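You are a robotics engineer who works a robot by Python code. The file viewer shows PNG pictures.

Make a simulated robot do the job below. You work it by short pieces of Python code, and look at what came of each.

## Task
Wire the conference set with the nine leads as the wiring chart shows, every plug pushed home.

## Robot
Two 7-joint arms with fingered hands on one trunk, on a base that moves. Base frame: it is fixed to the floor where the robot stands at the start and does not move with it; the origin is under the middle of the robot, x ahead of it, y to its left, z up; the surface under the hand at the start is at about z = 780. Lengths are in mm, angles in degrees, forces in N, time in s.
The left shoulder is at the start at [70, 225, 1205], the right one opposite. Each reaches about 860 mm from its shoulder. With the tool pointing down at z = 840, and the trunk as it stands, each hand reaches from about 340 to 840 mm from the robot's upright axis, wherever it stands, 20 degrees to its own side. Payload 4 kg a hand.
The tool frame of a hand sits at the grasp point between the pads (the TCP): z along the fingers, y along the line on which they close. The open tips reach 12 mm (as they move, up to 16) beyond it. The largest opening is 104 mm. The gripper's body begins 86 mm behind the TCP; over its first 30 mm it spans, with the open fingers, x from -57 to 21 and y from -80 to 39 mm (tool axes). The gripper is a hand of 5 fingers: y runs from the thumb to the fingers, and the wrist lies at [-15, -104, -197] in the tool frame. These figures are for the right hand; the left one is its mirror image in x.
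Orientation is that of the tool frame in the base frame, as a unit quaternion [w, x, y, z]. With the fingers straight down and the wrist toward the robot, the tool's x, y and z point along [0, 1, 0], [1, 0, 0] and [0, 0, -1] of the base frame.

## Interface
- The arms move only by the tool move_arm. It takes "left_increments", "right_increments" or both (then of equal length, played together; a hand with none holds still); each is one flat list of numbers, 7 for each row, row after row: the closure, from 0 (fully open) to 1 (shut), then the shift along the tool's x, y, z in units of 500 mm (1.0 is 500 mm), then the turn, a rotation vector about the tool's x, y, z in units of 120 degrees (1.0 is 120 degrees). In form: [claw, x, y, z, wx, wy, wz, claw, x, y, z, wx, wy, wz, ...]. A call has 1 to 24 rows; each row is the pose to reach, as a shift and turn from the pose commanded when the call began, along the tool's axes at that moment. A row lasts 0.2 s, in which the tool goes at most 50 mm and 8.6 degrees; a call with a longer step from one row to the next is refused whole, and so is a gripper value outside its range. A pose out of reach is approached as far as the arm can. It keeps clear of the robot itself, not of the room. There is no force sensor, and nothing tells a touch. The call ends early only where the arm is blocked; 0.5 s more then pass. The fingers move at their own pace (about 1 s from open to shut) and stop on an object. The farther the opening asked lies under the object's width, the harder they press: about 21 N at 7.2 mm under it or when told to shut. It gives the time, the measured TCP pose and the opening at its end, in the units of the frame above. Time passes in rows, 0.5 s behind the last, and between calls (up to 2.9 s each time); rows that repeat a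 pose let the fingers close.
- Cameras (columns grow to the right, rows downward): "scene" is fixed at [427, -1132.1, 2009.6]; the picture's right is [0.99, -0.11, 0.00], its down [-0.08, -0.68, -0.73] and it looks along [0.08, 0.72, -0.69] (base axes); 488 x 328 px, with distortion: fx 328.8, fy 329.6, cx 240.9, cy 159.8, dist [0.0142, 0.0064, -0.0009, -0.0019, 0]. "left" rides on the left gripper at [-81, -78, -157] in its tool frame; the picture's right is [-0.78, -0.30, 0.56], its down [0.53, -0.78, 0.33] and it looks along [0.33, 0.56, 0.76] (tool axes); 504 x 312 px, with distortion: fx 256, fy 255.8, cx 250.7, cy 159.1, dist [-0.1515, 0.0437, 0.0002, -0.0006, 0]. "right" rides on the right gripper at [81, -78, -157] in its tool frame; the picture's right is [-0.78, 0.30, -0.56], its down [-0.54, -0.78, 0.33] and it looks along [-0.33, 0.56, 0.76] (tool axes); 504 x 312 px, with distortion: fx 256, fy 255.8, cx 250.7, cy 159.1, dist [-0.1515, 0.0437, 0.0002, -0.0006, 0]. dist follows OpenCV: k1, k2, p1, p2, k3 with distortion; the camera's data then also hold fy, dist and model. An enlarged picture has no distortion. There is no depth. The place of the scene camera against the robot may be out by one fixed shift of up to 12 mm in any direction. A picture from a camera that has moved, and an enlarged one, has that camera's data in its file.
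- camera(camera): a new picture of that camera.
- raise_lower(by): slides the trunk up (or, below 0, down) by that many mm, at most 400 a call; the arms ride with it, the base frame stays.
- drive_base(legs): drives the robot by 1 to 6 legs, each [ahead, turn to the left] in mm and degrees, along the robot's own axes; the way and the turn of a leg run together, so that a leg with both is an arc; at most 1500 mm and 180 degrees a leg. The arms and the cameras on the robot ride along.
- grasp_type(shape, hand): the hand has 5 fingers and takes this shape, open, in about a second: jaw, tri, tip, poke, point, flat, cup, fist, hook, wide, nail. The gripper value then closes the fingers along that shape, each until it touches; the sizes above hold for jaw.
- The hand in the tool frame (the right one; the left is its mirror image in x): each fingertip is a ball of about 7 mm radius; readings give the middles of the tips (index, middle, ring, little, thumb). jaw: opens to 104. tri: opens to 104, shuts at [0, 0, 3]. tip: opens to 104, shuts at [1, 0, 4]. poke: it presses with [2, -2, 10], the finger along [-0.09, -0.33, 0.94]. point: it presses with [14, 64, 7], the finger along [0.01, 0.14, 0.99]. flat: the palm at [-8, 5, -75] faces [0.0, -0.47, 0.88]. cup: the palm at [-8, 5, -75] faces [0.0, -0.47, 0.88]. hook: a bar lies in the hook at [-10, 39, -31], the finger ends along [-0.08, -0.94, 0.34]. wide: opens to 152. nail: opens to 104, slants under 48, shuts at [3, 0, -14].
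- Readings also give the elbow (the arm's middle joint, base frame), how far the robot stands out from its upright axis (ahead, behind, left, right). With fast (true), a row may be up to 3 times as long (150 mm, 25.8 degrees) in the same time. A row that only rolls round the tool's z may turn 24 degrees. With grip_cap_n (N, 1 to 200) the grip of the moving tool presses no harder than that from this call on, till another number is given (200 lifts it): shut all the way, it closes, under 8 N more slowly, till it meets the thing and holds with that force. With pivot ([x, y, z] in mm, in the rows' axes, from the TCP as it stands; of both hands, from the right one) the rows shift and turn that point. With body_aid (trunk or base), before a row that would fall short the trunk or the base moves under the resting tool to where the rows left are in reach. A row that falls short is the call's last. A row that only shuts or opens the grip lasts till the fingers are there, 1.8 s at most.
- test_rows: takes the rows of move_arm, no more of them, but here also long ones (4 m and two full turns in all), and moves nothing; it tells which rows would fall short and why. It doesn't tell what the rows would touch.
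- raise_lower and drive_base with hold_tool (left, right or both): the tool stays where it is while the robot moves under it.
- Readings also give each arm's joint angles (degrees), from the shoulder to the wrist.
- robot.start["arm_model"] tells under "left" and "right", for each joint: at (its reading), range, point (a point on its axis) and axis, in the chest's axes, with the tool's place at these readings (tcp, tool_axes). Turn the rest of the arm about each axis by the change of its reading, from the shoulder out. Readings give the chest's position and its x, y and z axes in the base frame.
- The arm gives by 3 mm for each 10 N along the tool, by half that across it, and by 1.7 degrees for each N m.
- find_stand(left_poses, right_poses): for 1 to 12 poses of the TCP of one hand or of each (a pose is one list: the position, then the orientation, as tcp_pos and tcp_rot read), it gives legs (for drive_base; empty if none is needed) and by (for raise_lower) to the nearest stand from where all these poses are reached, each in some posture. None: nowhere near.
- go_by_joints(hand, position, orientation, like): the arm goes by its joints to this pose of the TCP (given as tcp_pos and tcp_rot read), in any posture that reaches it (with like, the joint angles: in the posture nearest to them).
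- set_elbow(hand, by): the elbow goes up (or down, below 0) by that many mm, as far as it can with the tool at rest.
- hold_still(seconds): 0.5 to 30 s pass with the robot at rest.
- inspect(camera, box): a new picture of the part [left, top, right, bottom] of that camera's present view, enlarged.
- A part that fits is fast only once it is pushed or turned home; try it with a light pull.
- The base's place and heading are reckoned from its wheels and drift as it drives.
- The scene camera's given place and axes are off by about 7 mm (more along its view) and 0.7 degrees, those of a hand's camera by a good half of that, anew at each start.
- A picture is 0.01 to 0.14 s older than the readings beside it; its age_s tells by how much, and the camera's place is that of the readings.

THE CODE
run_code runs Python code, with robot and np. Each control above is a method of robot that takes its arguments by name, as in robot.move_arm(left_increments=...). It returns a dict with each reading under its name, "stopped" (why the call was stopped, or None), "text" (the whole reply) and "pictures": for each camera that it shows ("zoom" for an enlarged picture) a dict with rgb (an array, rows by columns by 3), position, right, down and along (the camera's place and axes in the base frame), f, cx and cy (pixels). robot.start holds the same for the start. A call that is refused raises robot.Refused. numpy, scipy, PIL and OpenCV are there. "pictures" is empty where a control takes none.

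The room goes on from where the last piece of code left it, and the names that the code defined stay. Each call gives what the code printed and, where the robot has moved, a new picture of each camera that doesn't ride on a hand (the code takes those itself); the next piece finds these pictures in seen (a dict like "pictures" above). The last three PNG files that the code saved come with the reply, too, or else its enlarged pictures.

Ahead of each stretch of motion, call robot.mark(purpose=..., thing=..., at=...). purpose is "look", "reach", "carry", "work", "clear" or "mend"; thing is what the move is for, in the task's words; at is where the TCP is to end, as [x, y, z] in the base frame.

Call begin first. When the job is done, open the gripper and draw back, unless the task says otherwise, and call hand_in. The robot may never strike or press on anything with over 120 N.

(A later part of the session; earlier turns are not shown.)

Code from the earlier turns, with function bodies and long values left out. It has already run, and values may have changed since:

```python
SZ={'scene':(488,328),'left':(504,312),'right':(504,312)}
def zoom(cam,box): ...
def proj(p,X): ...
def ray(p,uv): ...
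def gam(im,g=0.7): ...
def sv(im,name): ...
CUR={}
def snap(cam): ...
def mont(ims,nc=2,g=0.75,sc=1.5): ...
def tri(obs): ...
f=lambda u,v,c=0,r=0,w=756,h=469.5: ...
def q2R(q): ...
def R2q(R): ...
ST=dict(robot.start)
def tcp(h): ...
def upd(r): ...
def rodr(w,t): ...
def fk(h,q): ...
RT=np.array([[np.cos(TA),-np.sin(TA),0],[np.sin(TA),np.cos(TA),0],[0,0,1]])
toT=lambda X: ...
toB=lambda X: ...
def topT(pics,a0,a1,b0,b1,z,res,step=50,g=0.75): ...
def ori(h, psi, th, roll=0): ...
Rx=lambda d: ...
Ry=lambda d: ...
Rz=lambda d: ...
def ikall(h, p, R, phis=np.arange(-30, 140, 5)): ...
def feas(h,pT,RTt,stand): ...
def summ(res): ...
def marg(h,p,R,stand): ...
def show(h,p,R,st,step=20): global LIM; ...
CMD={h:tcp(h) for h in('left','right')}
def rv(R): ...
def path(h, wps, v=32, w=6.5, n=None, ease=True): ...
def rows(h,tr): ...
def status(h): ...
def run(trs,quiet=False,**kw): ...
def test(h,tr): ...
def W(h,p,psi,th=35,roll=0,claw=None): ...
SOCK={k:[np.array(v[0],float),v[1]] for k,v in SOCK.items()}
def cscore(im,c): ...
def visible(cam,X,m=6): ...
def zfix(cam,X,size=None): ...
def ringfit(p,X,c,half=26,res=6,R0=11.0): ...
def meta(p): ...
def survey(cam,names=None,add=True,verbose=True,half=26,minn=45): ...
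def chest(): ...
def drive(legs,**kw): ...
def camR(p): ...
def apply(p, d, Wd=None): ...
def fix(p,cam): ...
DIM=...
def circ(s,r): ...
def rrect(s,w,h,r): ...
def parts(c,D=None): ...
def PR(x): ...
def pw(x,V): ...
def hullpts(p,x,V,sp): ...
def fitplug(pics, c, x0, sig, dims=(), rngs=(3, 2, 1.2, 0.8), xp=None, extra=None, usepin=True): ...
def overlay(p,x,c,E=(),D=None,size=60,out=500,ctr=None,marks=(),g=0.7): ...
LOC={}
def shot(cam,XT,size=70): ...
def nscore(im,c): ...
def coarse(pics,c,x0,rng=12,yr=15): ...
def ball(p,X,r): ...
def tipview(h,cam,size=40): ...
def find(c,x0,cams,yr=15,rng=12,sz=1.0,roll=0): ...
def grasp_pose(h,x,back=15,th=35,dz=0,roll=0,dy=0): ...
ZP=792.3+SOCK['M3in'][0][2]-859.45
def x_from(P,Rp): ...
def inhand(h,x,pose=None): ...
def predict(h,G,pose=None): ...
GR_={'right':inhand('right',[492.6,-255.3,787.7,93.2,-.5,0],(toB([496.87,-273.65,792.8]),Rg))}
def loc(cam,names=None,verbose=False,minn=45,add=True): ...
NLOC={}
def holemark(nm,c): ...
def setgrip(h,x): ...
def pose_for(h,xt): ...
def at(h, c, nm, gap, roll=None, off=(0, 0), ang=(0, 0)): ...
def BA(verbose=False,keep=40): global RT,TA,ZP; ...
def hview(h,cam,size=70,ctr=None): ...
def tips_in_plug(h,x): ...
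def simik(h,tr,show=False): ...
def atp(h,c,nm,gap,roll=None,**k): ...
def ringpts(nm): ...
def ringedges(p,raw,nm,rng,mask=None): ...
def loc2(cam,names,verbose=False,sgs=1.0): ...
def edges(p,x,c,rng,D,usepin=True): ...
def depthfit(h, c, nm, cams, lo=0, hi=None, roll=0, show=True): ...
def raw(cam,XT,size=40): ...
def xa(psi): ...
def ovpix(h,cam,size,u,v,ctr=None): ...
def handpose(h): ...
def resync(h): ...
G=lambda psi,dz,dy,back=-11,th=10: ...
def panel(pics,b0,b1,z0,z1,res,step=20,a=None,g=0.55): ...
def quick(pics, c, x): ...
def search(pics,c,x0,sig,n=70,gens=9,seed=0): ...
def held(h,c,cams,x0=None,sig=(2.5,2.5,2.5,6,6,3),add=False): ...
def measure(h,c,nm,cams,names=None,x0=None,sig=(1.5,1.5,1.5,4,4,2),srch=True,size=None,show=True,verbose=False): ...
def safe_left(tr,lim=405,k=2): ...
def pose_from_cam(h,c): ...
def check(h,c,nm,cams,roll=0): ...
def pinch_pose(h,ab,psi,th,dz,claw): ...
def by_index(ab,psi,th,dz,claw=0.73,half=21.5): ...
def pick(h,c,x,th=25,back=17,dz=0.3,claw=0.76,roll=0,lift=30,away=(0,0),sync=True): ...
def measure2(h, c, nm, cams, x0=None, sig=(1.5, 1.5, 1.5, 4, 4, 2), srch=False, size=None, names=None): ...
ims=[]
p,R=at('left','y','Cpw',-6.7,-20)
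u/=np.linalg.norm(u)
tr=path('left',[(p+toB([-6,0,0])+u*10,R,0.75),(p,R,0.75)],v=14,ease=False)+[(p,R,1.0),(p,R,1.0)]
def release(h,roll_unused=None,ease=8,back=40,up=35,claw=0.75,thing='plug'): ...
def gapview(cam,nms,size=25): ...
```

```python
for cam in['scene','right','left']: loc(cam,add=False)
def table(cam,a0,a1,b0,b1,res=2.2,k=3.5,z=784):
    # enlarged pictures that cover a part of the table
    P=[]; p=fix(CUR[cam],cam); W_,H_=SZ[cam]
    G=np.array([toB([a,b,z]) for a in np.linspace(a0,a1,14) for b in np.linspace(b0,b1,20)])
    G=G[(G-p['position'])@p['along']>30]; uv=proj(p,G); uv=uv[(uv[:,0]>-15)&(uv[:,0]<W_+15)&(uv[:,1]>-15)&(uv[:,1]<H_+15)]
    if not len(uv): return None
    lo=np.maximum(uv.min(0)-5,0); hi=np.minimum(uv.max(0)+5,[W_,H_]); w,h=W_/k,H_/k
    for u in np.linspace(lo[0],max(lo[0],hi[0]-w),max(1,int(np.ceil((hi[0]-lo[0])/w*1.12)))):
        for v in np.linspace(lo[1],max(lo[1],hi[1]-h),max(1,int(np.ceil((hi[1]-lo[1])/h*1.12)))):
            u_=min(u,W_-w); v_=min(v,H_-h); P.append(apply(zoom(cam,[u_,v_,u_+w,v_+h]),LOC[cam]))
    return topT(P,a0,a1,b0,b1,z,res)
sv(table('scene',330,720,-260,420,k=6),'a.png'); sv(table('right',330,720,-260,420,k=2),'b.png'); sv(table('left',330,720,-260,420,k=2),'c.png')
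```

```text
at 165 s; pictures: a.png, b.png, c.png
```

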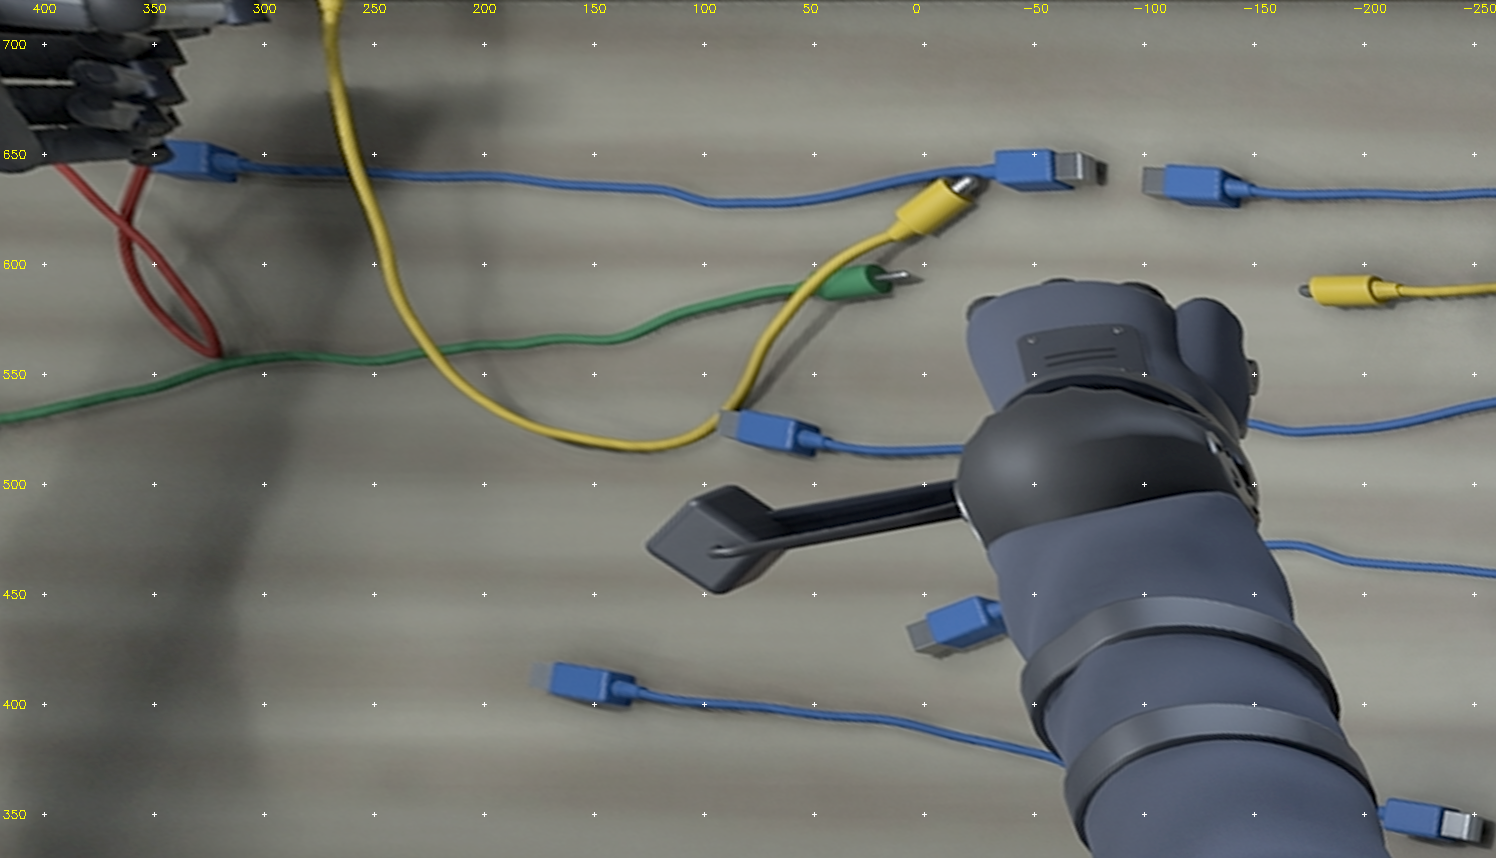

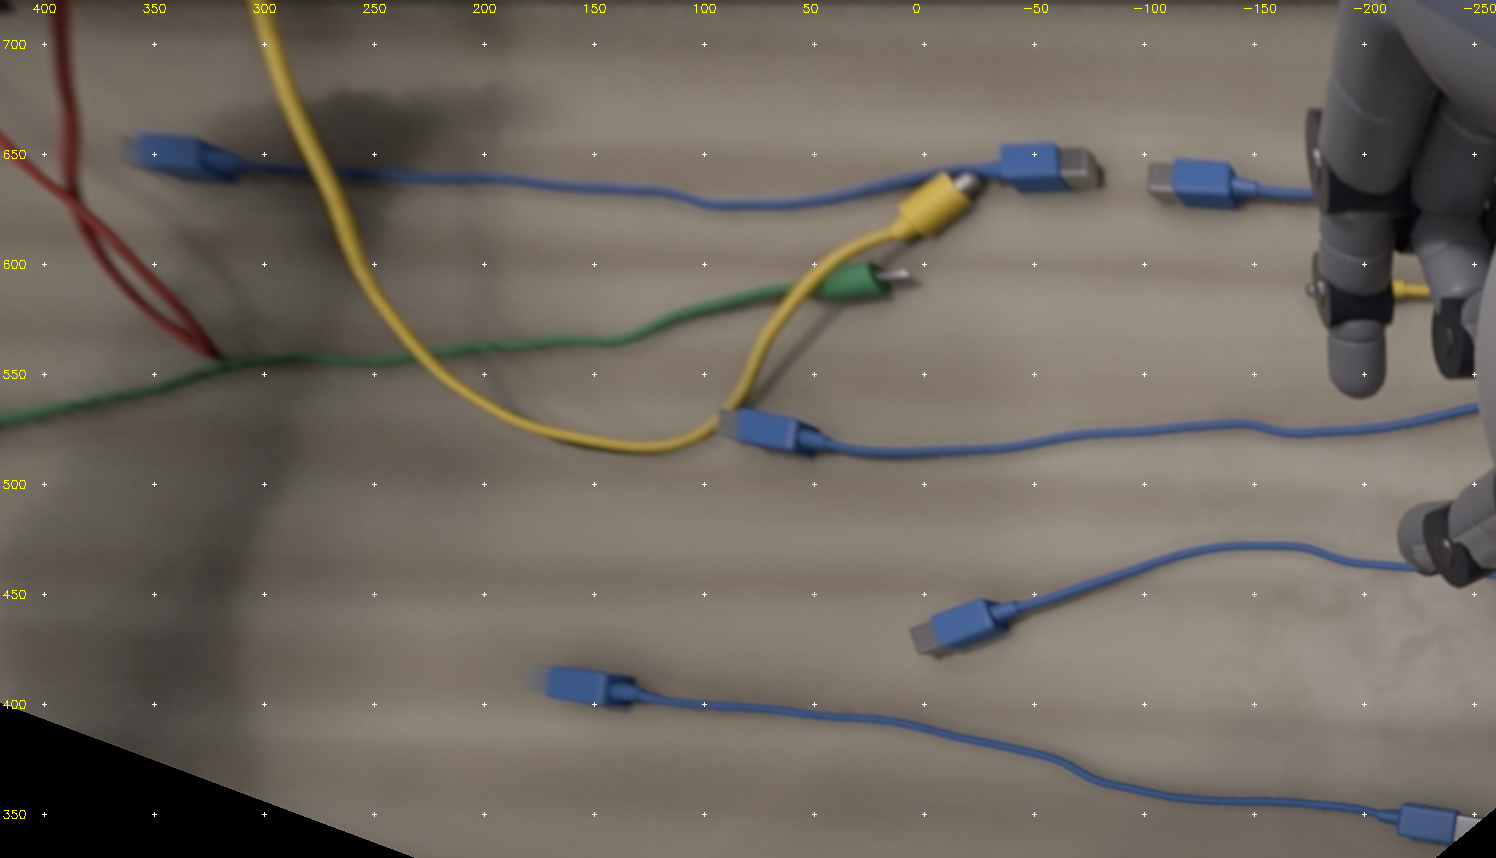

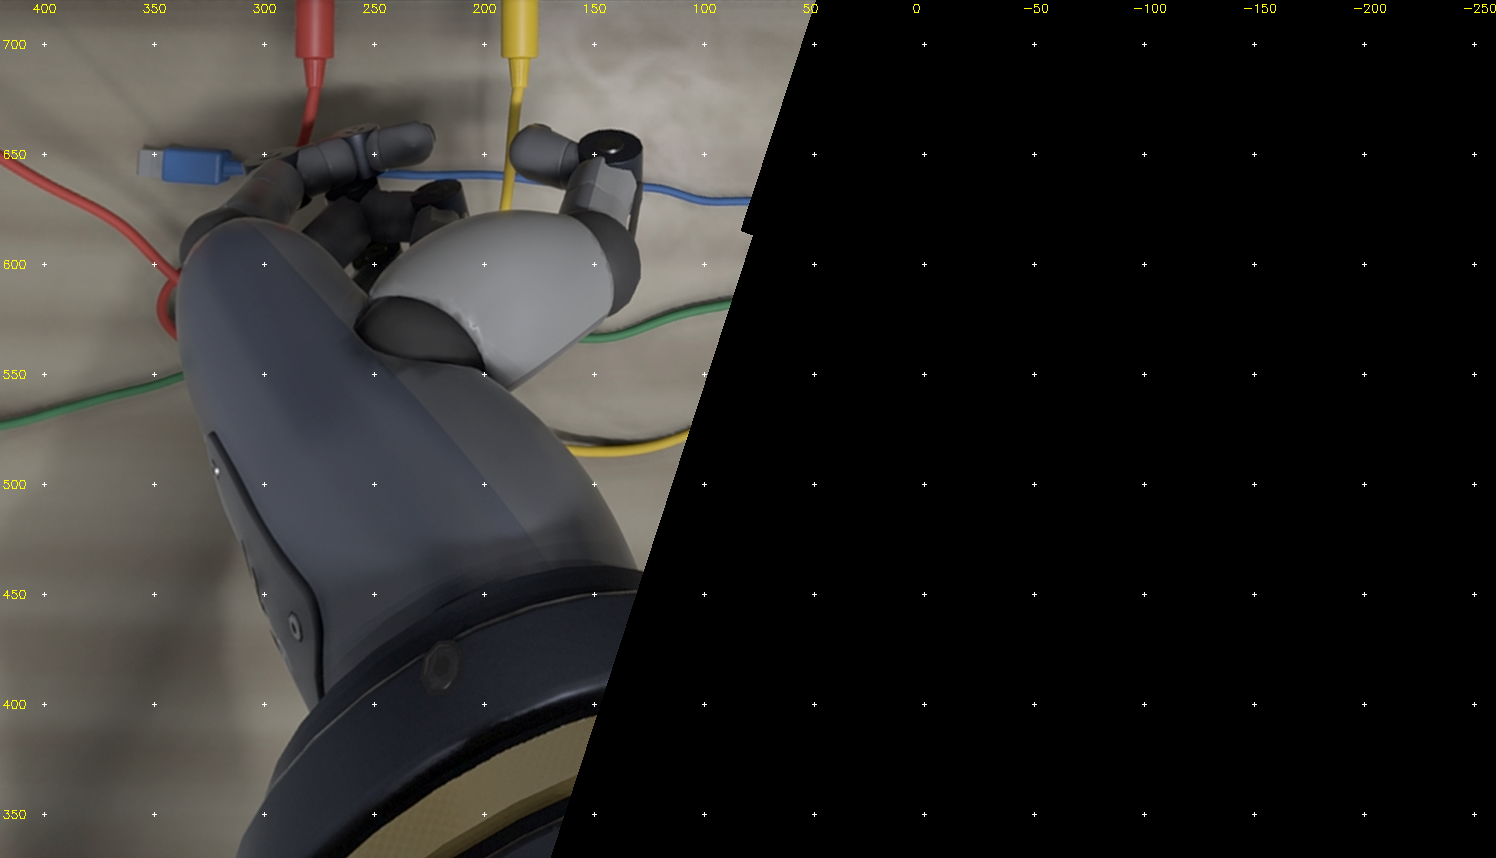

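```python
pics=[shot(cam,[628,-8,787],70) for cam in['right','scene']]
x0=np.array([633,-15,ZP,-55,0,0.])
x1=search(pics,'y',x0,[3,3,1.5,8,6,.01]); x,sd,D,E=fitplug(pics,'y',x1,[4,4,2,10,8,.01],rngs=(1.45,1.4,1,.8)); print(x,sd)
xY=x.copy()
sv(mont([overlay(p,x,'y',E,size=90) for p in pics],2,1,1.4),'a.png')
p,R=grasp_pose('left',xY,31,17,0.3,0,-7)
tr=path('left',[W('left',[630,130,905],-25,24,-8,.76),(p+[0,0,60],R,.76)]); o=simik('left',tr,True); test('left',tr)
```

```text
[632.55 -16.98 785.88 -58.04   2.71   0.01] [0.59 0.65 0.81 1.86 1.78 0.01]
[664. 191. 879.] [  46   15  -40   81   15 -102  127] [323. 317. 995.] [ 576.  159. 1082.]
[656. 182. 888.] [  46   16  -42   85   15 -103  125] [321. 321. 995.] [ 563.  149. 1089.]
[647. 169. 897.] [  46   17  -45   89   14 -104  122] [320. 325. 996.] [ 546.  135. 1094.]
[639. 155. 902.] [  47   17  -48   92   13 -104  120] [320. 327. 997.] [ 531.  121. 1095.]
[632. 139. 905.] [  47   17  -51   94   12 -104  118] [321. 326. 998.] [ 517.  106. 1094.]
[628. 121. 904.] [  48   17  -54   95   11 -102  115] [323. 324. 999.] [ 508.   92. 1091.]
[623. 101. 899.] [  48   16  -56   96   11 -100  112] [325. 320. 999.] [ 500.   79. 1085.]
[619.  80. 890.] [ 48  15 -59  95  11 -98 109] [326. 314. 998.] [ 494.   64. 1075.]
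[616.  58. 876.] [ 48  14 -62  94  11 -95 106] [328. 306. 997.] [ 489.   48. 1060.]
[613.  33. 858.] [ 48  12 -65  91  10 -91 103] [329. 295. 995.] [ 486.   31. 1042.]
[612.  14. 842.] [ 48  10 -68  88   9 -87 101] [330. 284. 993.] [ 485.   17. 1026.]
[611.   3. 833.] [ 48   9 -69  86   9 -85 100] [331. 278. 992.] [ 485.    9. 1017.]
left q min [  46.    9.  -69.   81.    9. -104.  100.] max [ 48.  17. -40.  96.  15. -85. 127.] elbow b max 327 z min 992 end [ 48.   9. -69.  86.   9. -85. 100. 331. 278. 992.]
every row is in reach
left fingertips at the last pose, as now bent (base frame): [[606.0, 167.0, 847.0], [575.0, 163.0, 876.0], [560.0, 174.0, 879.0], [549.0, 182.0, 882.0], [577.0, 138.0, 848.0]]
at 165 s; pictures: scene, a.png
```

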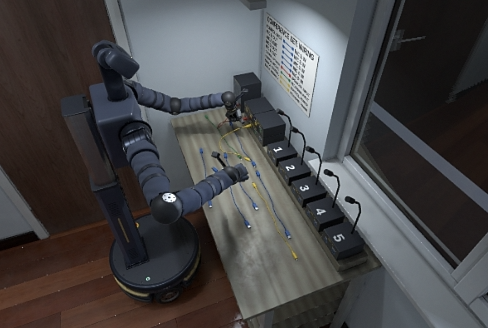

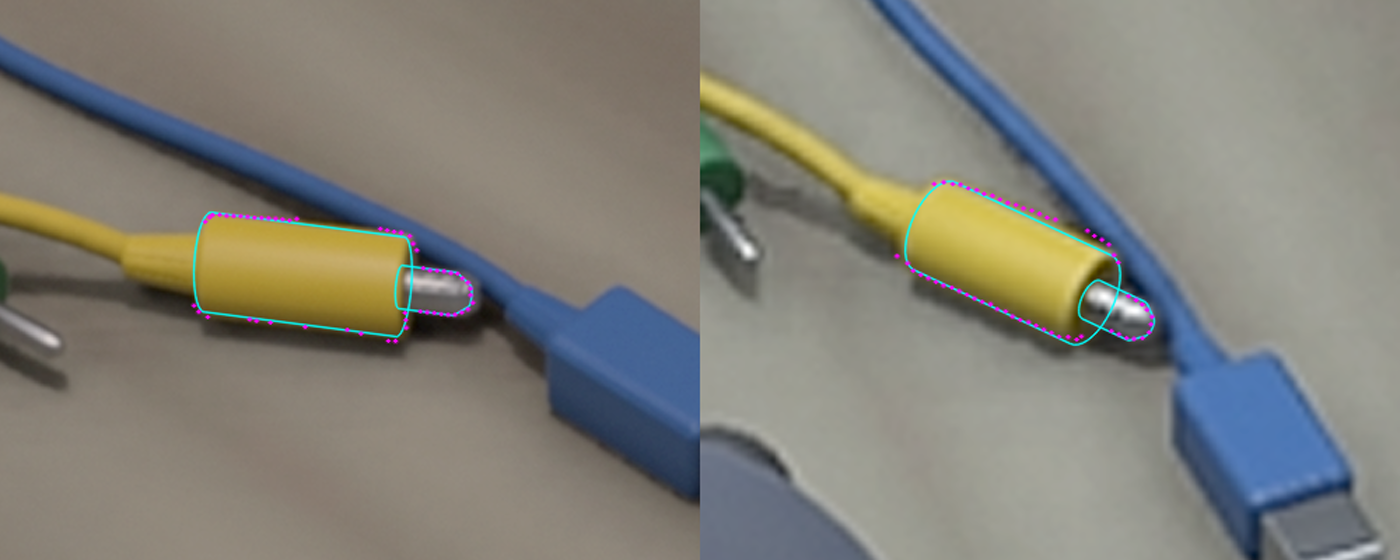

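```python
p,R=grasp_pose('left',xY,31,17,0.3,0,-6)
robot.mark(purpose='reach',thing='yellow lead, second plug',at=[float(v) for v in grasp_pose('left',xY,17,17)[0]])
tr=path('left',[W('left',[630,130,900],-25,22,-8,.76),(p+toB([0,8,55]),R,.76),(p+[0,0,24],R,.76)])
safe_left(tr,k=1)
for cam in['left','right','scene']: loc(cam,add=False)
pics=[shot(cam,[622,0,787],90) for cam in['left','right','scene']]
x,sd,D,E=fitplug(pics,'y',xY,[2,2,1,4,3,.01],rngs=(2,1.4,1,.8)); print(x,sd,NLOC); xY=x.copy()
def tipsat(h,p,R): return [p+R@np.array(ST[h+'_fingertips'][i]) for i in(0,4)]
def plan_view(h,pics,x,c,poses,size=90):
    return [overlay(q,x,c,size=size,ctr=x[:3]-20*(Rz(x[3])@[1,0,0]),marks=[ball(q,t,7.) for p_,R_ in poses for t in tipsat(h,p_,R_)]) for q in pics]
print(ST['left_fingertips'])
sv(mont(plan_view('left',pics,xY,'y',[grasp_pose('left',xY,31,17,0.3,0,-6),grasp_pose('left',xY,17,17,0.3,0,-2)]),3,1,1),'a.png')
sv(table('left',560,680,-70,90,res=6,k=3),'b.png')
```

```text
left q min [  46.    8.  -71.   81.    7. -104.  100.] max [ 48.  17. -40.  94.  15. -80. 127.] elbow b max 325 z min 983 end [ 46.   8. -71.  82.   7. -80. 101. 323. 274. 983.]
left t=167.6 T=[612.89   4.54 797.2 ] meas-cmd(T)=[0.65 0.67 0.05] rot(T)=[ 0.4  -0.17 -0.25] w=25.4 q=[ 46   8 -70  81   7 -80 101] elbowT=[320. 274. 981.]
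[632.52 -18.43 787.25 -53.33  -1.91   0.01] [0.13 0.13 0.21 0.58 0.77 0.01] {'right': 5, 'left': 9, 'scene': 18}
[[-2.7, 20.4, -13.8], [8.5, -3.6, -47.2], [25.2, -7.6, -55.9], [37.1, -7.6, -62.3], [-1.7, -19.8, -15.4]]
at 168 s; pictures: scene, a.png, b.png
```

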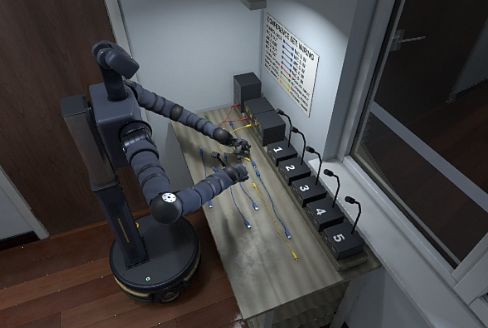

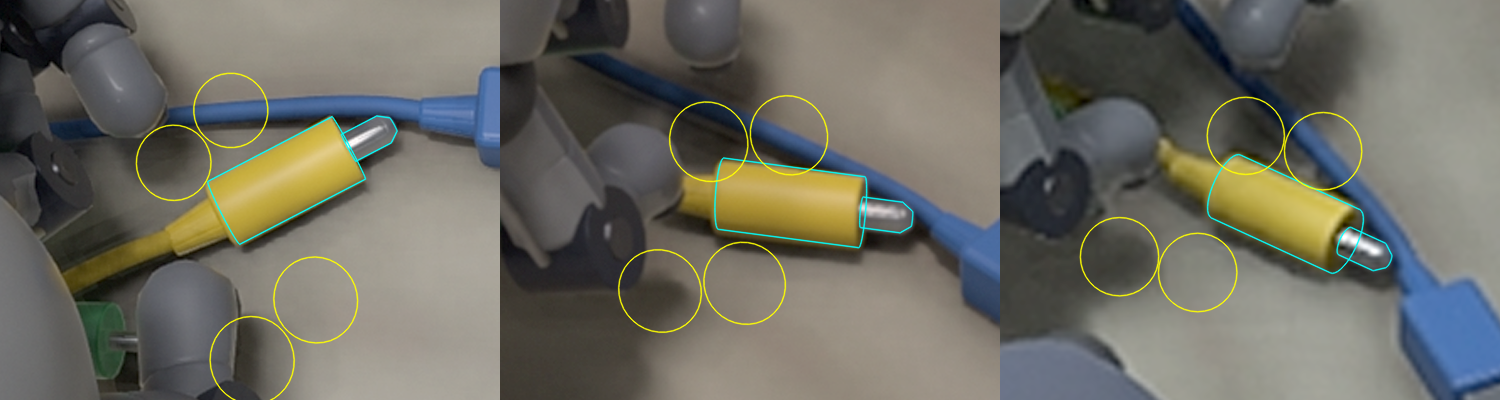

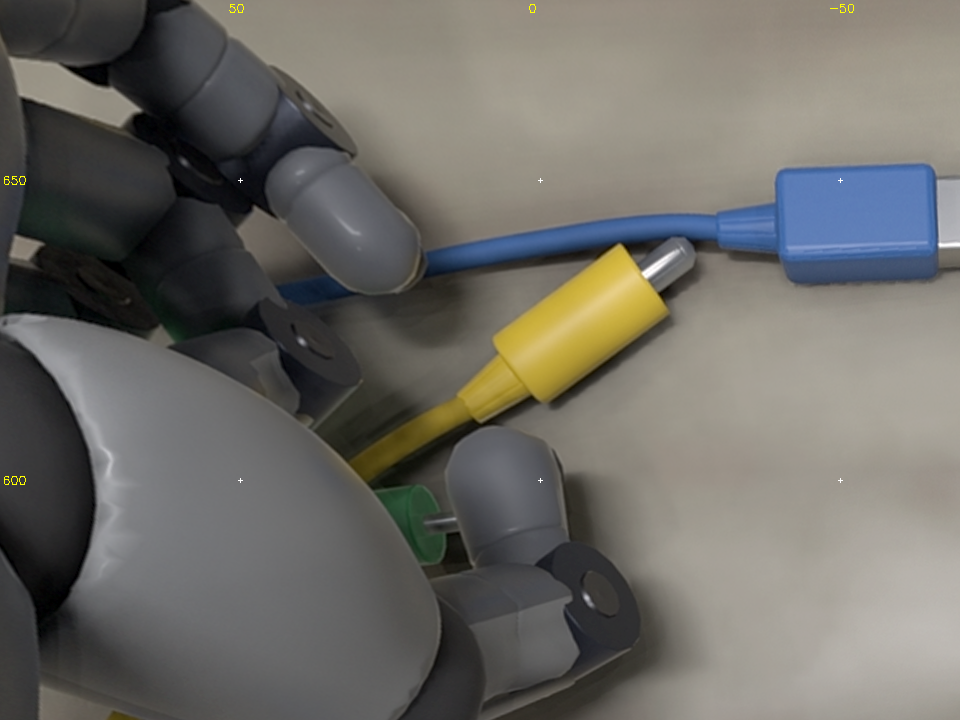

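```python
resync('left')
p1,R=grasp_pose('left',xY,30,17,0.2,0,-6); p2,_=grasp_pose('left',xY,18,17,0.2,0,-5.5)
tr=path('left',[(p1+[0,0,12],R,.76),(p1+[0,0,3],R,.76),(p1,R,.76),(p2,R,.76)],v=8,ease=False)+[(p2,R,1.0)]
r=run({'left':tr},grip_cap_n=8)
loc('left',add=False); sv(table('left',560,680,-70,90,res=6,k=3),'b.png')
loc('right',add=False); sv(mont([raw('right',[620,-5,787],80),raw('left',[620,-5,787],80)],2,1,1.4),'a.png'); print(ST['left_fingertips'])
```

```text
left t=169.7 T=[617.3   -9.13 773.3 ] meas-cmd(T)=[-1.41  0.3   0.25] rot(T)=[-0.15 -0.15  0.06] w=16.0 q=[ 44   3 -70  73   3 -79 105] elbowT=[319. 241. 973.]
[[-2.7, 13.5, -12.6], [8.5, -3.6, -47.2], [24.8, -7.7, -55.2], [37.1, -7.6, -62.3], [-2.8, -14.8, -15.6]]
at 171 s; pictures: scene, b.png, a.png
```

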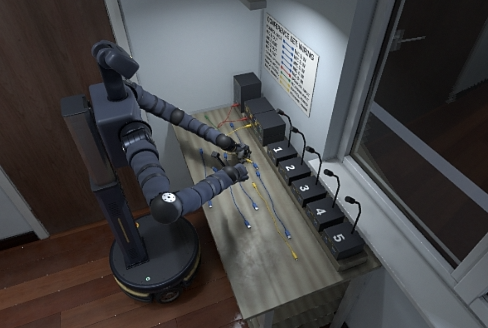

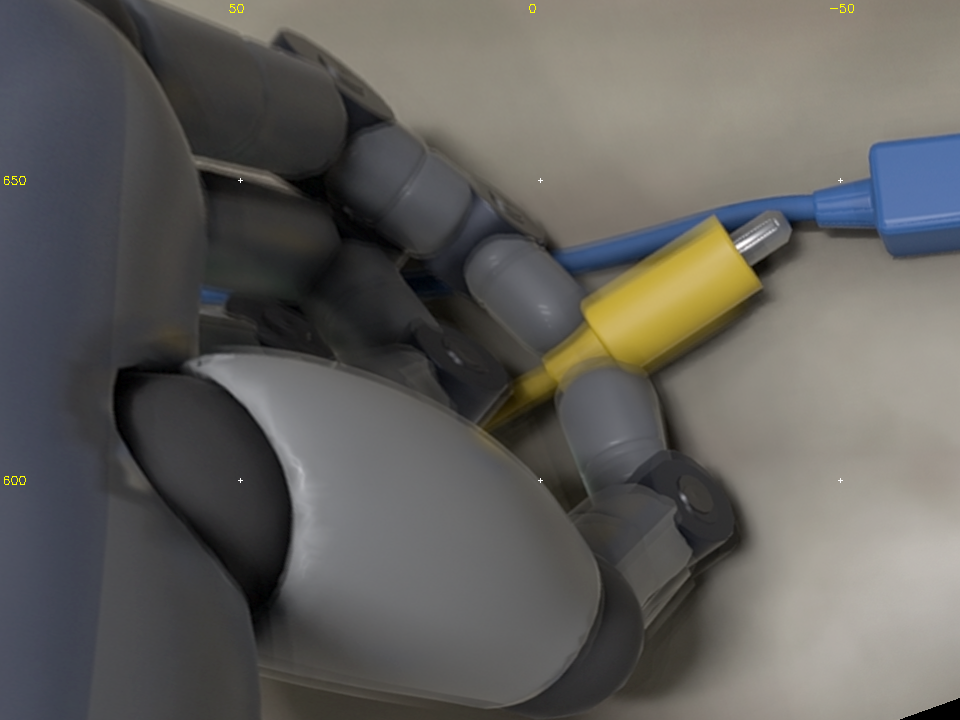

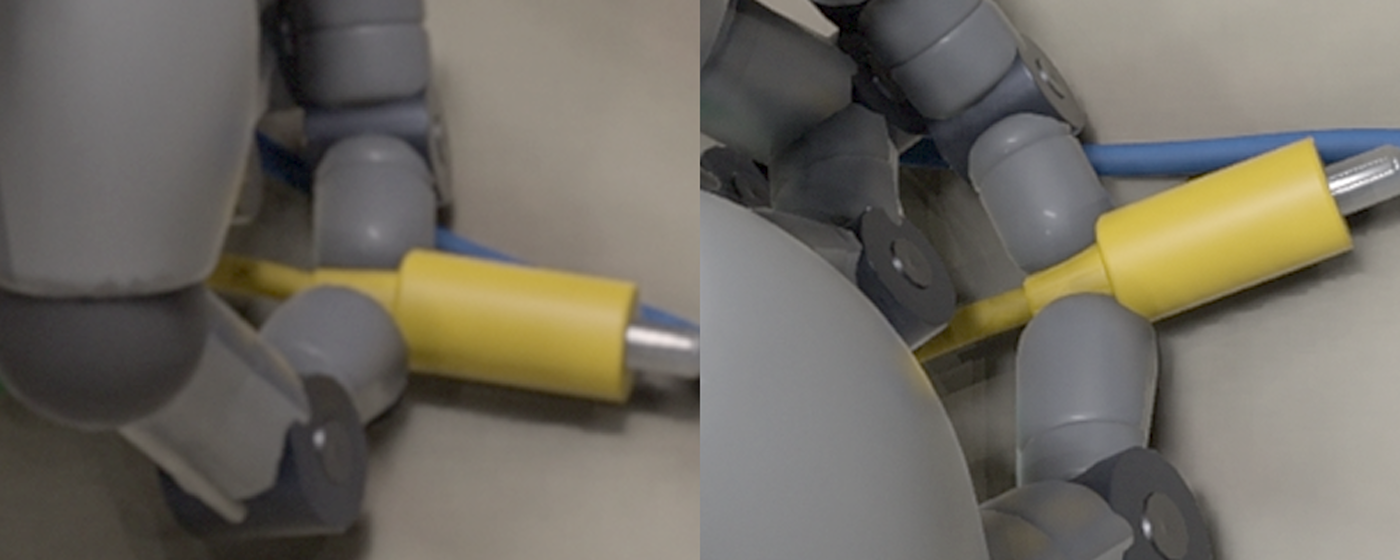

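```python
p0,R0=CMD['left']
pe,Re,_=pinch_pose('left',[585,-40],-66,17,0.6,1.0)
robot.mark(purpose='mend',thing='yellow lead, second plug, clear of the blue cord',at=[float(v) for v in pe])
tr=[(p0+[0,0,2],R0,1.0)]+path('left',[(p0+toB([-7,-5,9]),R0,1.0),(pe+toB([5,5,8]),Re,1.0),(pe,Re,1.0)],v=14,ease=False)
tr=tr[1:]+[(pe,Re,0.76)]
ph=pe+RT@Rz(-66)@[6,0,0]+[0,0,20]
tr+=[(pe+[0,0,8],Re,.76),(ph,Re,.76)]
run({'left':tr})
for cam in['left','right','scene']: loc(cam,add=False)
sv(table('left',520,680,-130,90,res=5,k=2.5),'b.png')
x,ims=find('y',[597,-68,ZP,-66],['left','right','scene'],yr=25,rng=15); sv(mont(ims,3,1,1),'a.png')
```

```text
left t=173.7 T=[588.27 -49.4  792.6 ] meas-cmd(T)=[-0.02 -1.51 -0.85] rot(T)=[-0.02 -0.15  0.05] w=27.1 q=[ 45   4 -73  81   6 -78  98] elbowT=[320. 248. 976.]
plug [596.68 -71.23 786.79 -69.31  -2.53   0.  ] +- [0.12 0.1  0.21 0.52 0.86 0.01] [54, 22, 59, 18, 25, 12]
at 174 s; pictures: scene, b.png, a.png
```

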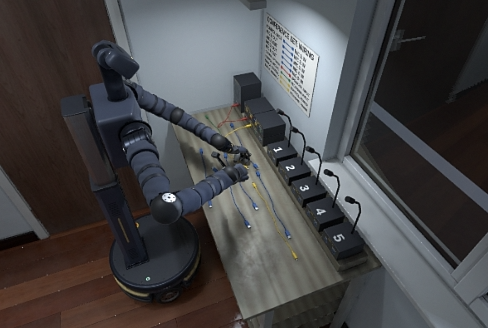

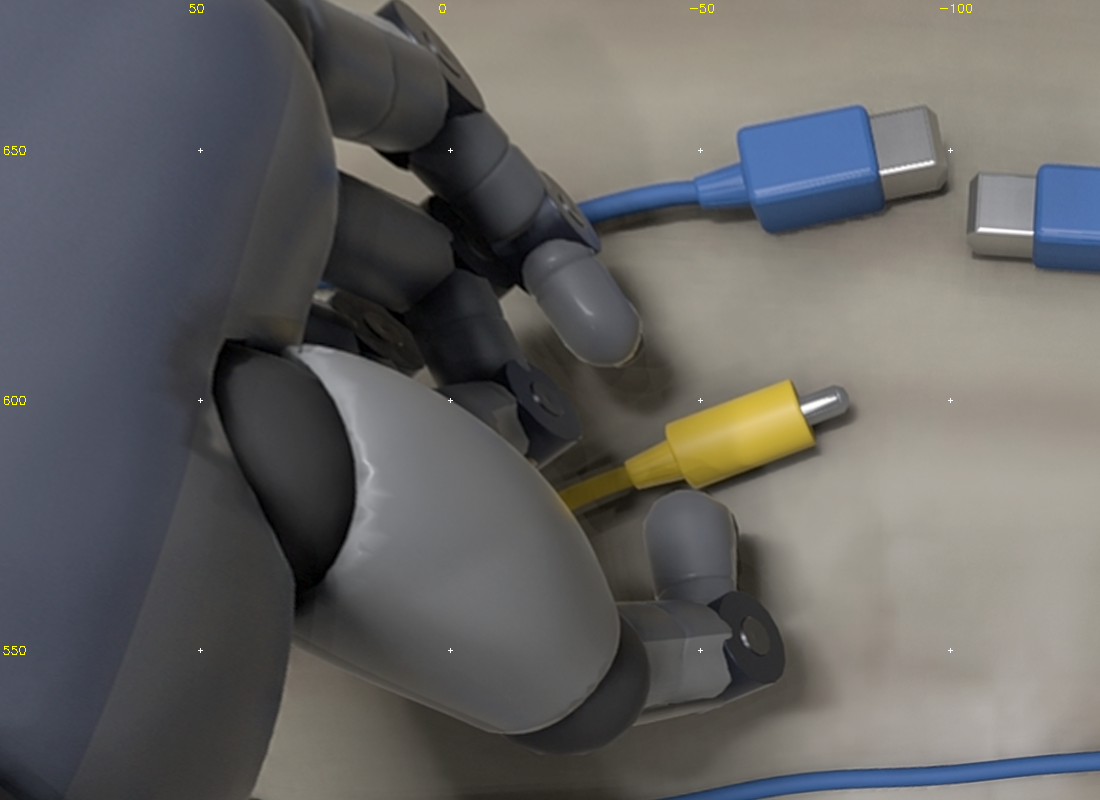

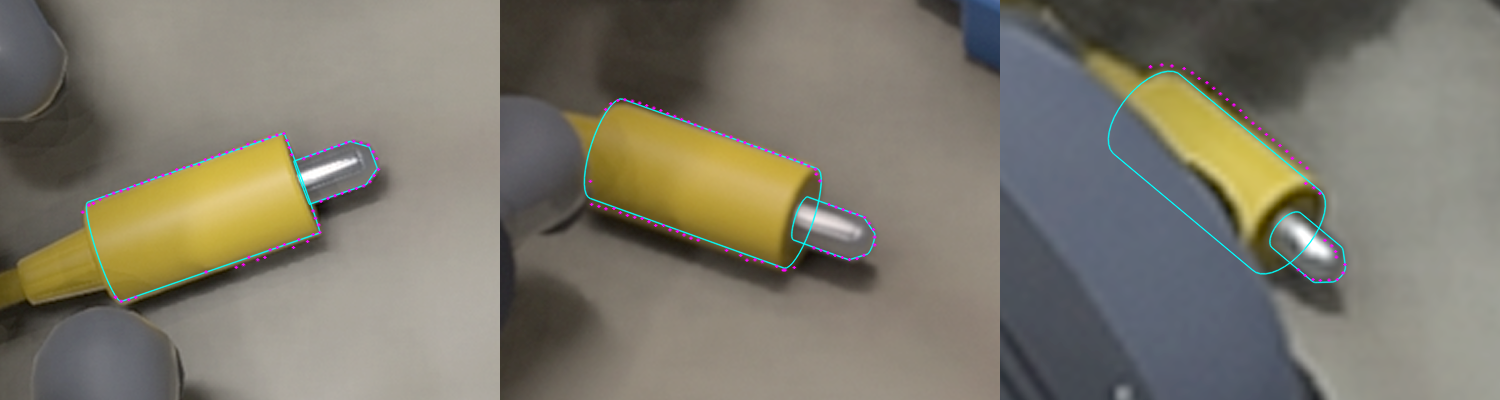

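```python
xY=x.copy(); xY[4]=0
robot.mark(purpose='reach',thing='yellow lead, second plug',at=[float(v) for v in grasp_pose('left',xY,17,25)[0]])
pick('left','y',xY,th=25,back=16.5,lift=32,away=(-4,4))
x,ims=held('left','y',['left','right','scene']); sv(mont(ims,3,1,1),'a.png')
setgrip('left',x)
for ro in(-10,-20,-30):
    g=atp('left','y','Sc',22,ro)
    tr=path('left',[W('left',[590,40,885],-45,25,ro*.3),W('left',[625,170,925],-15,25,ro*.8),g]); simik('left',tr)
```

```text
left q min [ 42.   5. -73.  80.   4. -73.  99.] max [ 44.   7. -72.  82.   6. -66. 101.] elbow b max 266 z min 965 end [ 42.   7. -73.  80.   4. -66. 101. 307. 263. 965.]
left t=176.2 T=[591.4  -61.21 773.9 ] meas-cmd(T)=[-0.86 -1.1   0.25] rot(T)=[0.09 0.03 0.  ] w=9.2 q=[ 42   7 -74  80   4 -66 101] elbowT=[308. 265. 968.]
[-3.6, 10.2, -14.5] [-3.7, -14.2, -16.6]
left t=177.5 T=[587.01 -56.5  806.1 ] meas-cmd(T)=[-1.25 -0.39  0.45] rot(T)=[0.09 0.03 0.  ] w=6.5 q=[ 44   8 -72  86   6 -71 100] elbowT=[313. 273. 971.]
plug [587.86 -69.69 818.51 -73.13  -0.89   0.  ] +- [0.13 0.13 0.26 0.6  1.02 0.01] [52, 23, 42, 14, 28, 11] moved [-4.82 -2.46  0.22 -3.82 -0.89  0.  ]
tips in plug [-15.97  11.53   0.84 -15.66 -10.4    2.08]
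left q min [  44.    9.  -71.   80.    6. -110.  101.] max [ 52.  21. -48. 101.  12. -74. 132.] elbow b max 348 z min 971 end [  52.   20.  -48.   80.   12. -105.  132.  333.  345. 1021.]
left q min [  44.    9.  -71.   82.    6. -107.  101.] max [ 50.  22. -42. 101.  19. -74. 131.] elbow b max 356 z min 972 end [  50.   21.  -42.   82.   19. -102.  131.  324.  353. 1014.]
left q min [  44.    9.  -71.   82.    7. -105.  100.] max [ 47.  22. -34. 101.  24. -73. 129.] elbow b max 358 z min 972 end [  47.   21.  -34.   82.   24. -100.  129.  314.  356. 1004.]
at 177 s; pictures: scene, a.png
```

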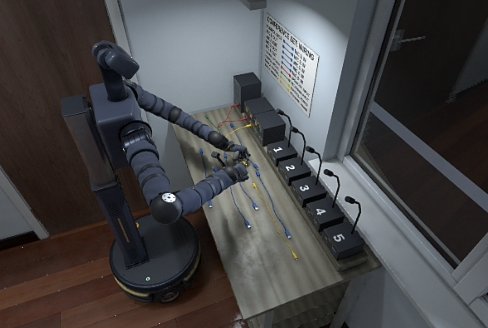

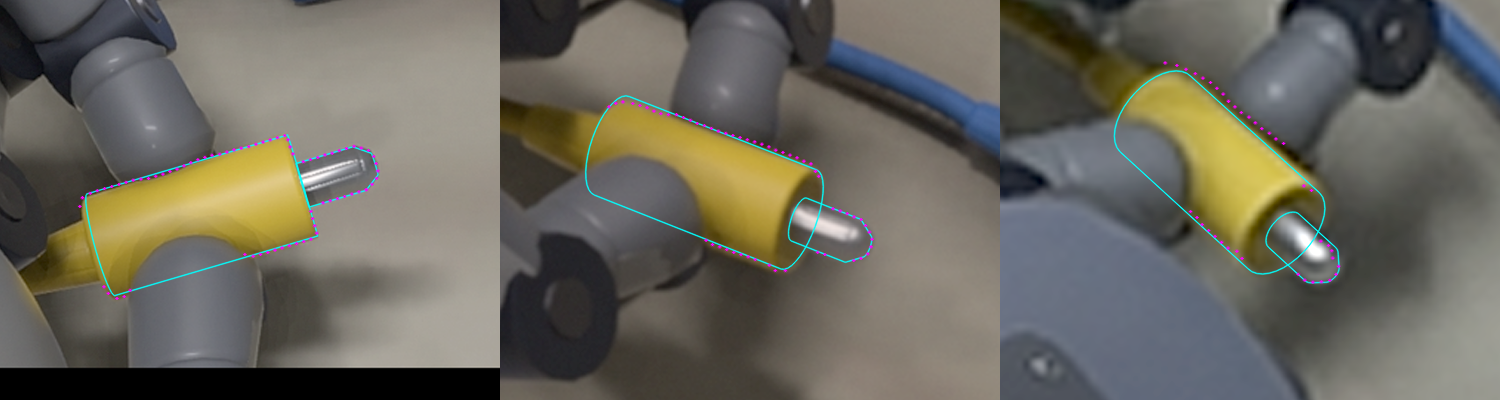

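```python
g=atp('left','y','Sc',14,-25)
tr=path('left',[W('left',[595,35,880],-52,25,-10),W('left',[642,170,912],-18,25,-24),g]); o=simik('left',tr)
robot.mark(purpose='carry',thing='yellow lead plug to SUPPLY CONTROL',at=[float(v) for v in atp('left','y','Sc',2,-25)[0]])
if o[:,5].min()>-106: 
    safe_left(tr,k=1)
    x=measure2('left','y','Sc',['left','scene','right'],srch=True,sig=(2,2,2,5,5,2))
```

```text
left q min [  44.    9.  -71.   80.    7. -101.  100.] max [ 49.  21. -37.  99.  25. -73. 129.] elbow b max 353 z min 972 end [  49.   20.  -37.   80.   20. -100.  129.  324.  349. 1011.]
left q min [  44.    9.  -71.   80.    7. -101.  100.] max [ 49.  21. -37.  99.  25. -73. 129.] elbow b max 353 z min 972 end [  49.   20.  -37.   80.   20. -100.  129.  324.  349. 1011.]
left t=180.8 T=[681.67 249.27 902.2 ] meas-cmd(T)=[-1.15  0.56 -0.64] rot(T)=[-0.13  0.22 -0.08] w=6.6 q=[  49   21  -38   80   21 -100  130] elbowT=[ 320.  354. 1016.]
all: plug [692.72 251.37 916.75   0.29  -0.32 -25.  ] +- [0.13 0.05 0.59] tip [-16.79   1.11   0.2 ] edges [45, 23, 6, 14] rings [5, 6]
  tips in plug [-14.15  13.39   0.48 -15.35  -8.52  -0.23]
at 181 s; pictures: scene, a.png
```

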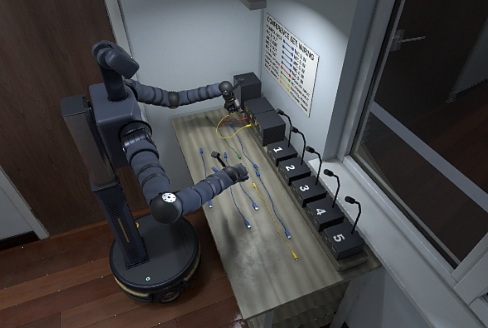

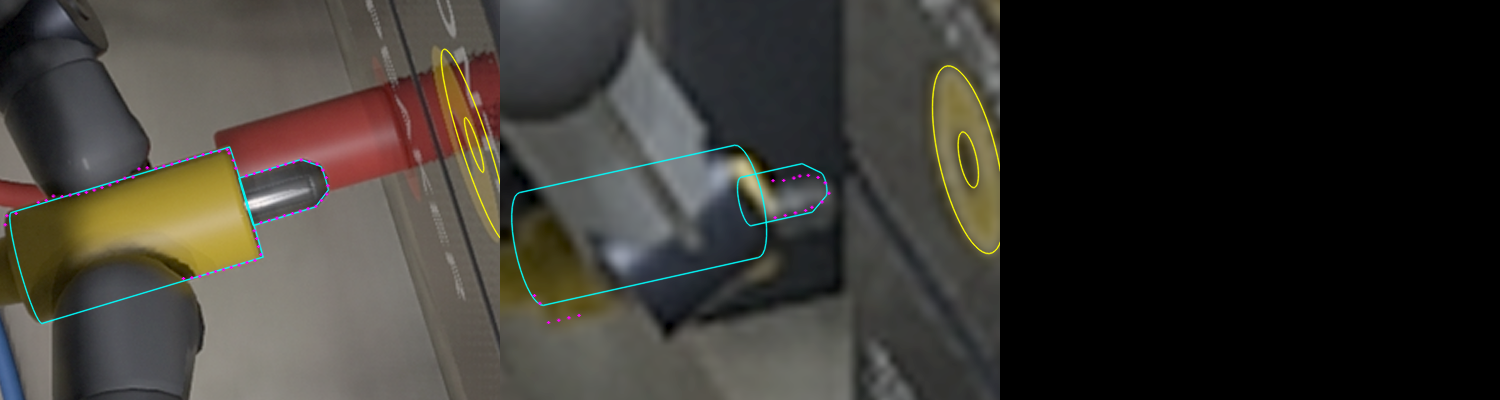

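```python
pics=[shot(cam,x[:3]+[-3,0,0],55) for cam in['left','scene']]
res_=[]
for dz,dp in((0,0),(-1.5,0),(-2.5,0),(-1.5,3),(-2.5,-3)):
    x0=x.copy(); x0[2]+=dz; x0[4]+=dp
    # keep the own camera's ray
    c_=toT(pics[0]['position']); x0[:3]=c_+(x[:3]-c_)*(x0[2]-c_[2])/(x[2]-c_[2])
    y,sd,D,E=fitplug(pics,'y',x0,[3,3,3,6,6,.01],rngs=(1.45,1.2,1,.8),xp=x); print(y,sd[:5],[len(e['I']) for p,e in E]); res_.append((y,E))
y,E=res_[1]
sv(mont([overlay(p,y,'y',E,size=55,ctr=y[:3]) for p in pics]+[raw('scene',y[:3]-[8,0,0],55)],3,1,1),'a.png')
print(proj(fix(CUR['right'],'right'),toB(x[:3])), toT(CUR['right']['position']))
```

```text
[692.85 251.36 915.89   0.38   2.7  -25.  ] [0.11 0.05 0.54 0.32 1.47] [44, 24, 5, 14]
[692.8  251.36 914.85   0.17  -0.26 -25.  ] [0.13 0.06 0.44 0.31 1.58] [43, 23, 6, 14]
[692.81 251.35 914.82   0.18  -0.31 -25.  ] [0.13 0.06 0.43 0.31 1.56] [43, 23, 6, 14]
[692.8  251.36 914.85   0.2   -0.17 -25.  ] [0.13 0.06 0.43 0.31 1.54] [43, 23, 6, 14]
[692.8  251.35 914.92   0.21   1.35 -25.  ] [0.11 0.06 0.44 0.34 1.35] [42, 23, 6, 14]
[138.42 -28.03] [ 382.82 -285.84 1126.8 ]
at 181 s; pictures: a.png
```

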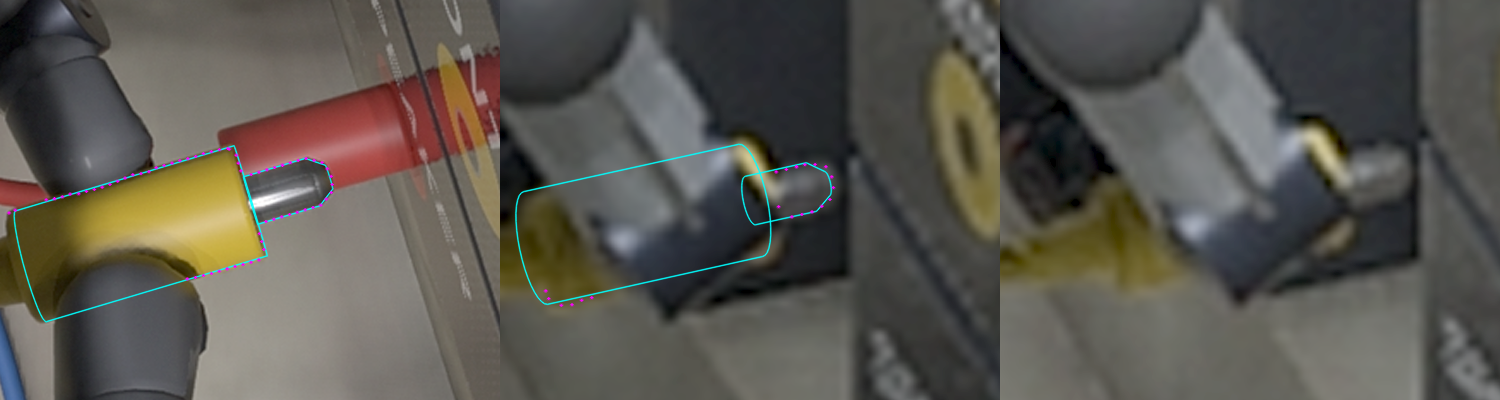

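```python
def score(pics,c,x):
    ps=parts(c,DIM[c]); s=0
    for p in pics:
        for e in edges(p,x,c,0.9,DIM[c],True):
            if not len(e['I']): continue
            V=ps[e['k']]; uv=proj(p,pw(x,V[e['I']]*(1-e['T'])+V[e['J']]*e['T'])); r=((uv-e['uv'])*e['N']).sum(1)/e['sc']
            s+=np.exp(-(r/0.45)**2).sum()
    return s
def multifit(pics,c,x,sig,xp,dzs=(0,-1.6,1.6),k=0):
    out=[]; c_=toT(pics[k]['position'])
    for dz in dzs:
        x0=x.copy(); x0[:3]=c_+(x[:3]-c_)*(x[2]+dz-c_[2])/(x[2]-c_[2])
        y,sd,D,E=fitplug(pics,c,x0,sig,rngs=(1.45,1.2,1,.8),xp=xp); out.append((score(pics,c,y),y,sd,E))
    print('starts',[(round(s),round(y[2],1)) for s,y,_,_ in out]); return max(out,key=lambda t:t[0])[1:]
def measure2(h,c,nm,cams,x0=None,sig=(1.5,1.5,1.5,4,4,2),srch=False,size=None,names=None):
    if names is None: names=sorted(SOCK,key=lambda n:np.linalg.norm(SOCK[n][0]-SOCK[nm][0]))[:7]
    for cam in cams: loc2(cam,names)
    x0=predict(h,GR_[h]) if x0 is None else x0; sig=list(sig)
    if c!='b': sig[5]=.01
    cams=[k for k in cams if visible(k,toB(x0[:3]),2)]
    pics={cam:shot(cam,x0[:3]+[DIM[c]['Lp']/2-8,0,0],55) for cam in cams}
    P=list(pics.values())
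    x1=search(P,c,x0,sig,n=50,gens=7) if srch else fitplug(P,c,x0,np.array(sig)*1.5,rngs=(2,1.45,1),xp=x0)[0]
    x,sd,E=multifit(P,c,x1,np.array(sig)*1.5,x0)
    S=SOCK[nm][0]; tipf=lambda x:toT(pw(x,np.array([[DIM[c]['Lp'],0,0]]))[0])-S
    print('all: plug',x,'+-',sd[:3],'tip',tipf(x),'edges',[len(e['I']) for p,e in E],'rings',[NLOC[k] for k in cams],'moved',x-x0)
    if NLOC[h]<2:
        G=inhand(h,x,handpose(h)); xc=predict(h,G); xm=(x+xc)/2; xm[3:]=x[3:]
        O=[pics[k] for k in cams if k!=h]
        x2,sd2,D,E2=fitplug(O,c,xm,[.8,.8,.8,.3,.3,.01],rngs=(1.45,1.4,1,.8))
        print('by cmd tip',tipf(xc),' outer: plug',x2,'+-',sd2[:3],'tip',tipf(x2),[len(e['I']) for p,e in E2])
        ims=[overlay(pics[k],x if k==h else x2,c,E if k==h else E2,size=size or 55,marks=[holemark(nm,c),ringpts(nm)],ctr=x[:3]+[DIM[c]['Lp']/2-4,0,0]) for k in cams]; x=x2
    else: ims=[overlay(p,x,c,E,size=size or 55,marks=[holemark(nm,c),ringpts(nm)],ctr=x[:3]+[DIM[c]['Lp']/2-4,0,0]) for p in P]
    print('  tips in plug',tips_in_plug(h,x).ravel())
    sv(mont(ims,3,1,1),'a.png'); return x
setgrip('left',y)
tr=path('left',[atp('left','y','Sc',2.2,-25)],v=6,w=2.5,ease=False); run({'left':tr})
x=measure2('left','y','Sc',['left','scene'])
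```

```text
left t=182.3 T=[695.76 246.26 903.9 ] meas-cmd(T)=[-1.62 -1.42 -0.54] rot(T)=[-0.14  0.11  0.07] w=6.6 q=[ 51  19 -38  76  21 -98 129] elbowT=[ 333.  346. 1021.]
starts [(68, np.float64(915.3)), (66, np.float64(915.2)), (64, np.float64(915.7))]
all: plug [708.29 249.3  915.33   0.32   2.52 -25.  ] +- [0.14 0.05 0.45] tip [-1.22 -0.95 -0.78] edges [44, 22, 4, 14] rings [4, 6] moved [ 0.99 -1.   -1.17  0.32  2.52  0.  ]
  tips in plug [-15.79  10.93   3.59 -16.64 -11.01   2.94]
at 182 s; pictures: scene, a.png
```

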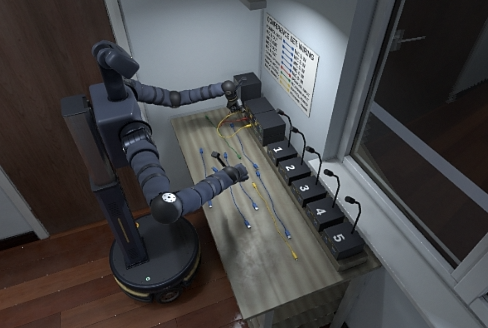

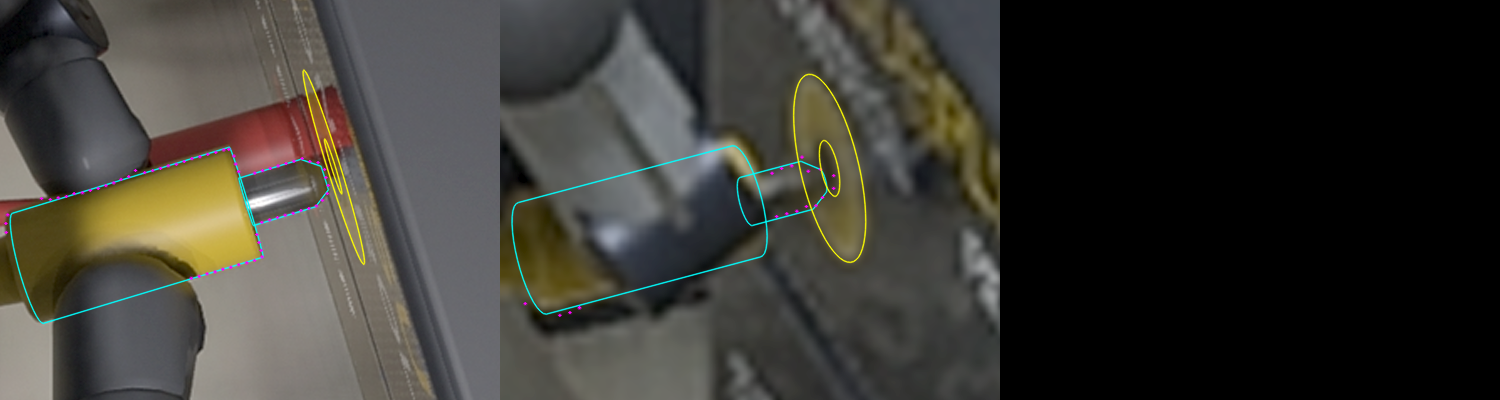

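```python
x[4]=1.2; x[2]+=0.3; x[1]+=0.1
setgrip('left',x)
robot.mark(purpose='work',thing='yellow lead plug into SUPPLY CONTROL',at=[float(v) for v in atp('left','y','Sc',-9,-25)[0]])
run({'left':[atp('left','y','Sc',g_,-25) for g_ in(1.0,-1.5,-4.5,-8)]})
x0=predict('left',GR_['left']); x0[0]-=4
x=measure2('left','y','Sc',['left','scene'],x0=x0,sig=(2.5,1,1,3,3,2),srch=True)
```

```text
left t=183.6 T=[701.97 249.25 905.2 ] meas-cmd(T)=[-4.38  0.6  -0.35] rot(T)=[ 0.37 -0.12  0.48] w=6.6 q=[ 52  18 -38  73  21 -98 128] elbowT=[ 338.  339. 1025.]
starts [(56, np.float64(916.9)), (56, np.float64(916.3)), (59, np.float64(917.0))]
all: plug [711.51 250.1  917.04  -1.     2.02 -25.  ] +- [0.15 0.07 0.5 ] tip [ 2.   -0.37  0.85] edges [51, 12, 3, 7] rings [0, 6] moved [-1.99 -0.21  0.53 -1.    2.02  0.  ]
by cmd tip [ 6.41 -1.04  1.15]  outer: plug [713.68 249.79 917.18  -1.01   2.01 -25.  ] +- [0.62 0.67 0.59] tip [ 4.17 -0.67  0.99] [4, 4]
  tips in plug [-12.68  12.97   3.64 -16.16  -9.81   3.73]
at 184 s; pictures: scene, a.png
```

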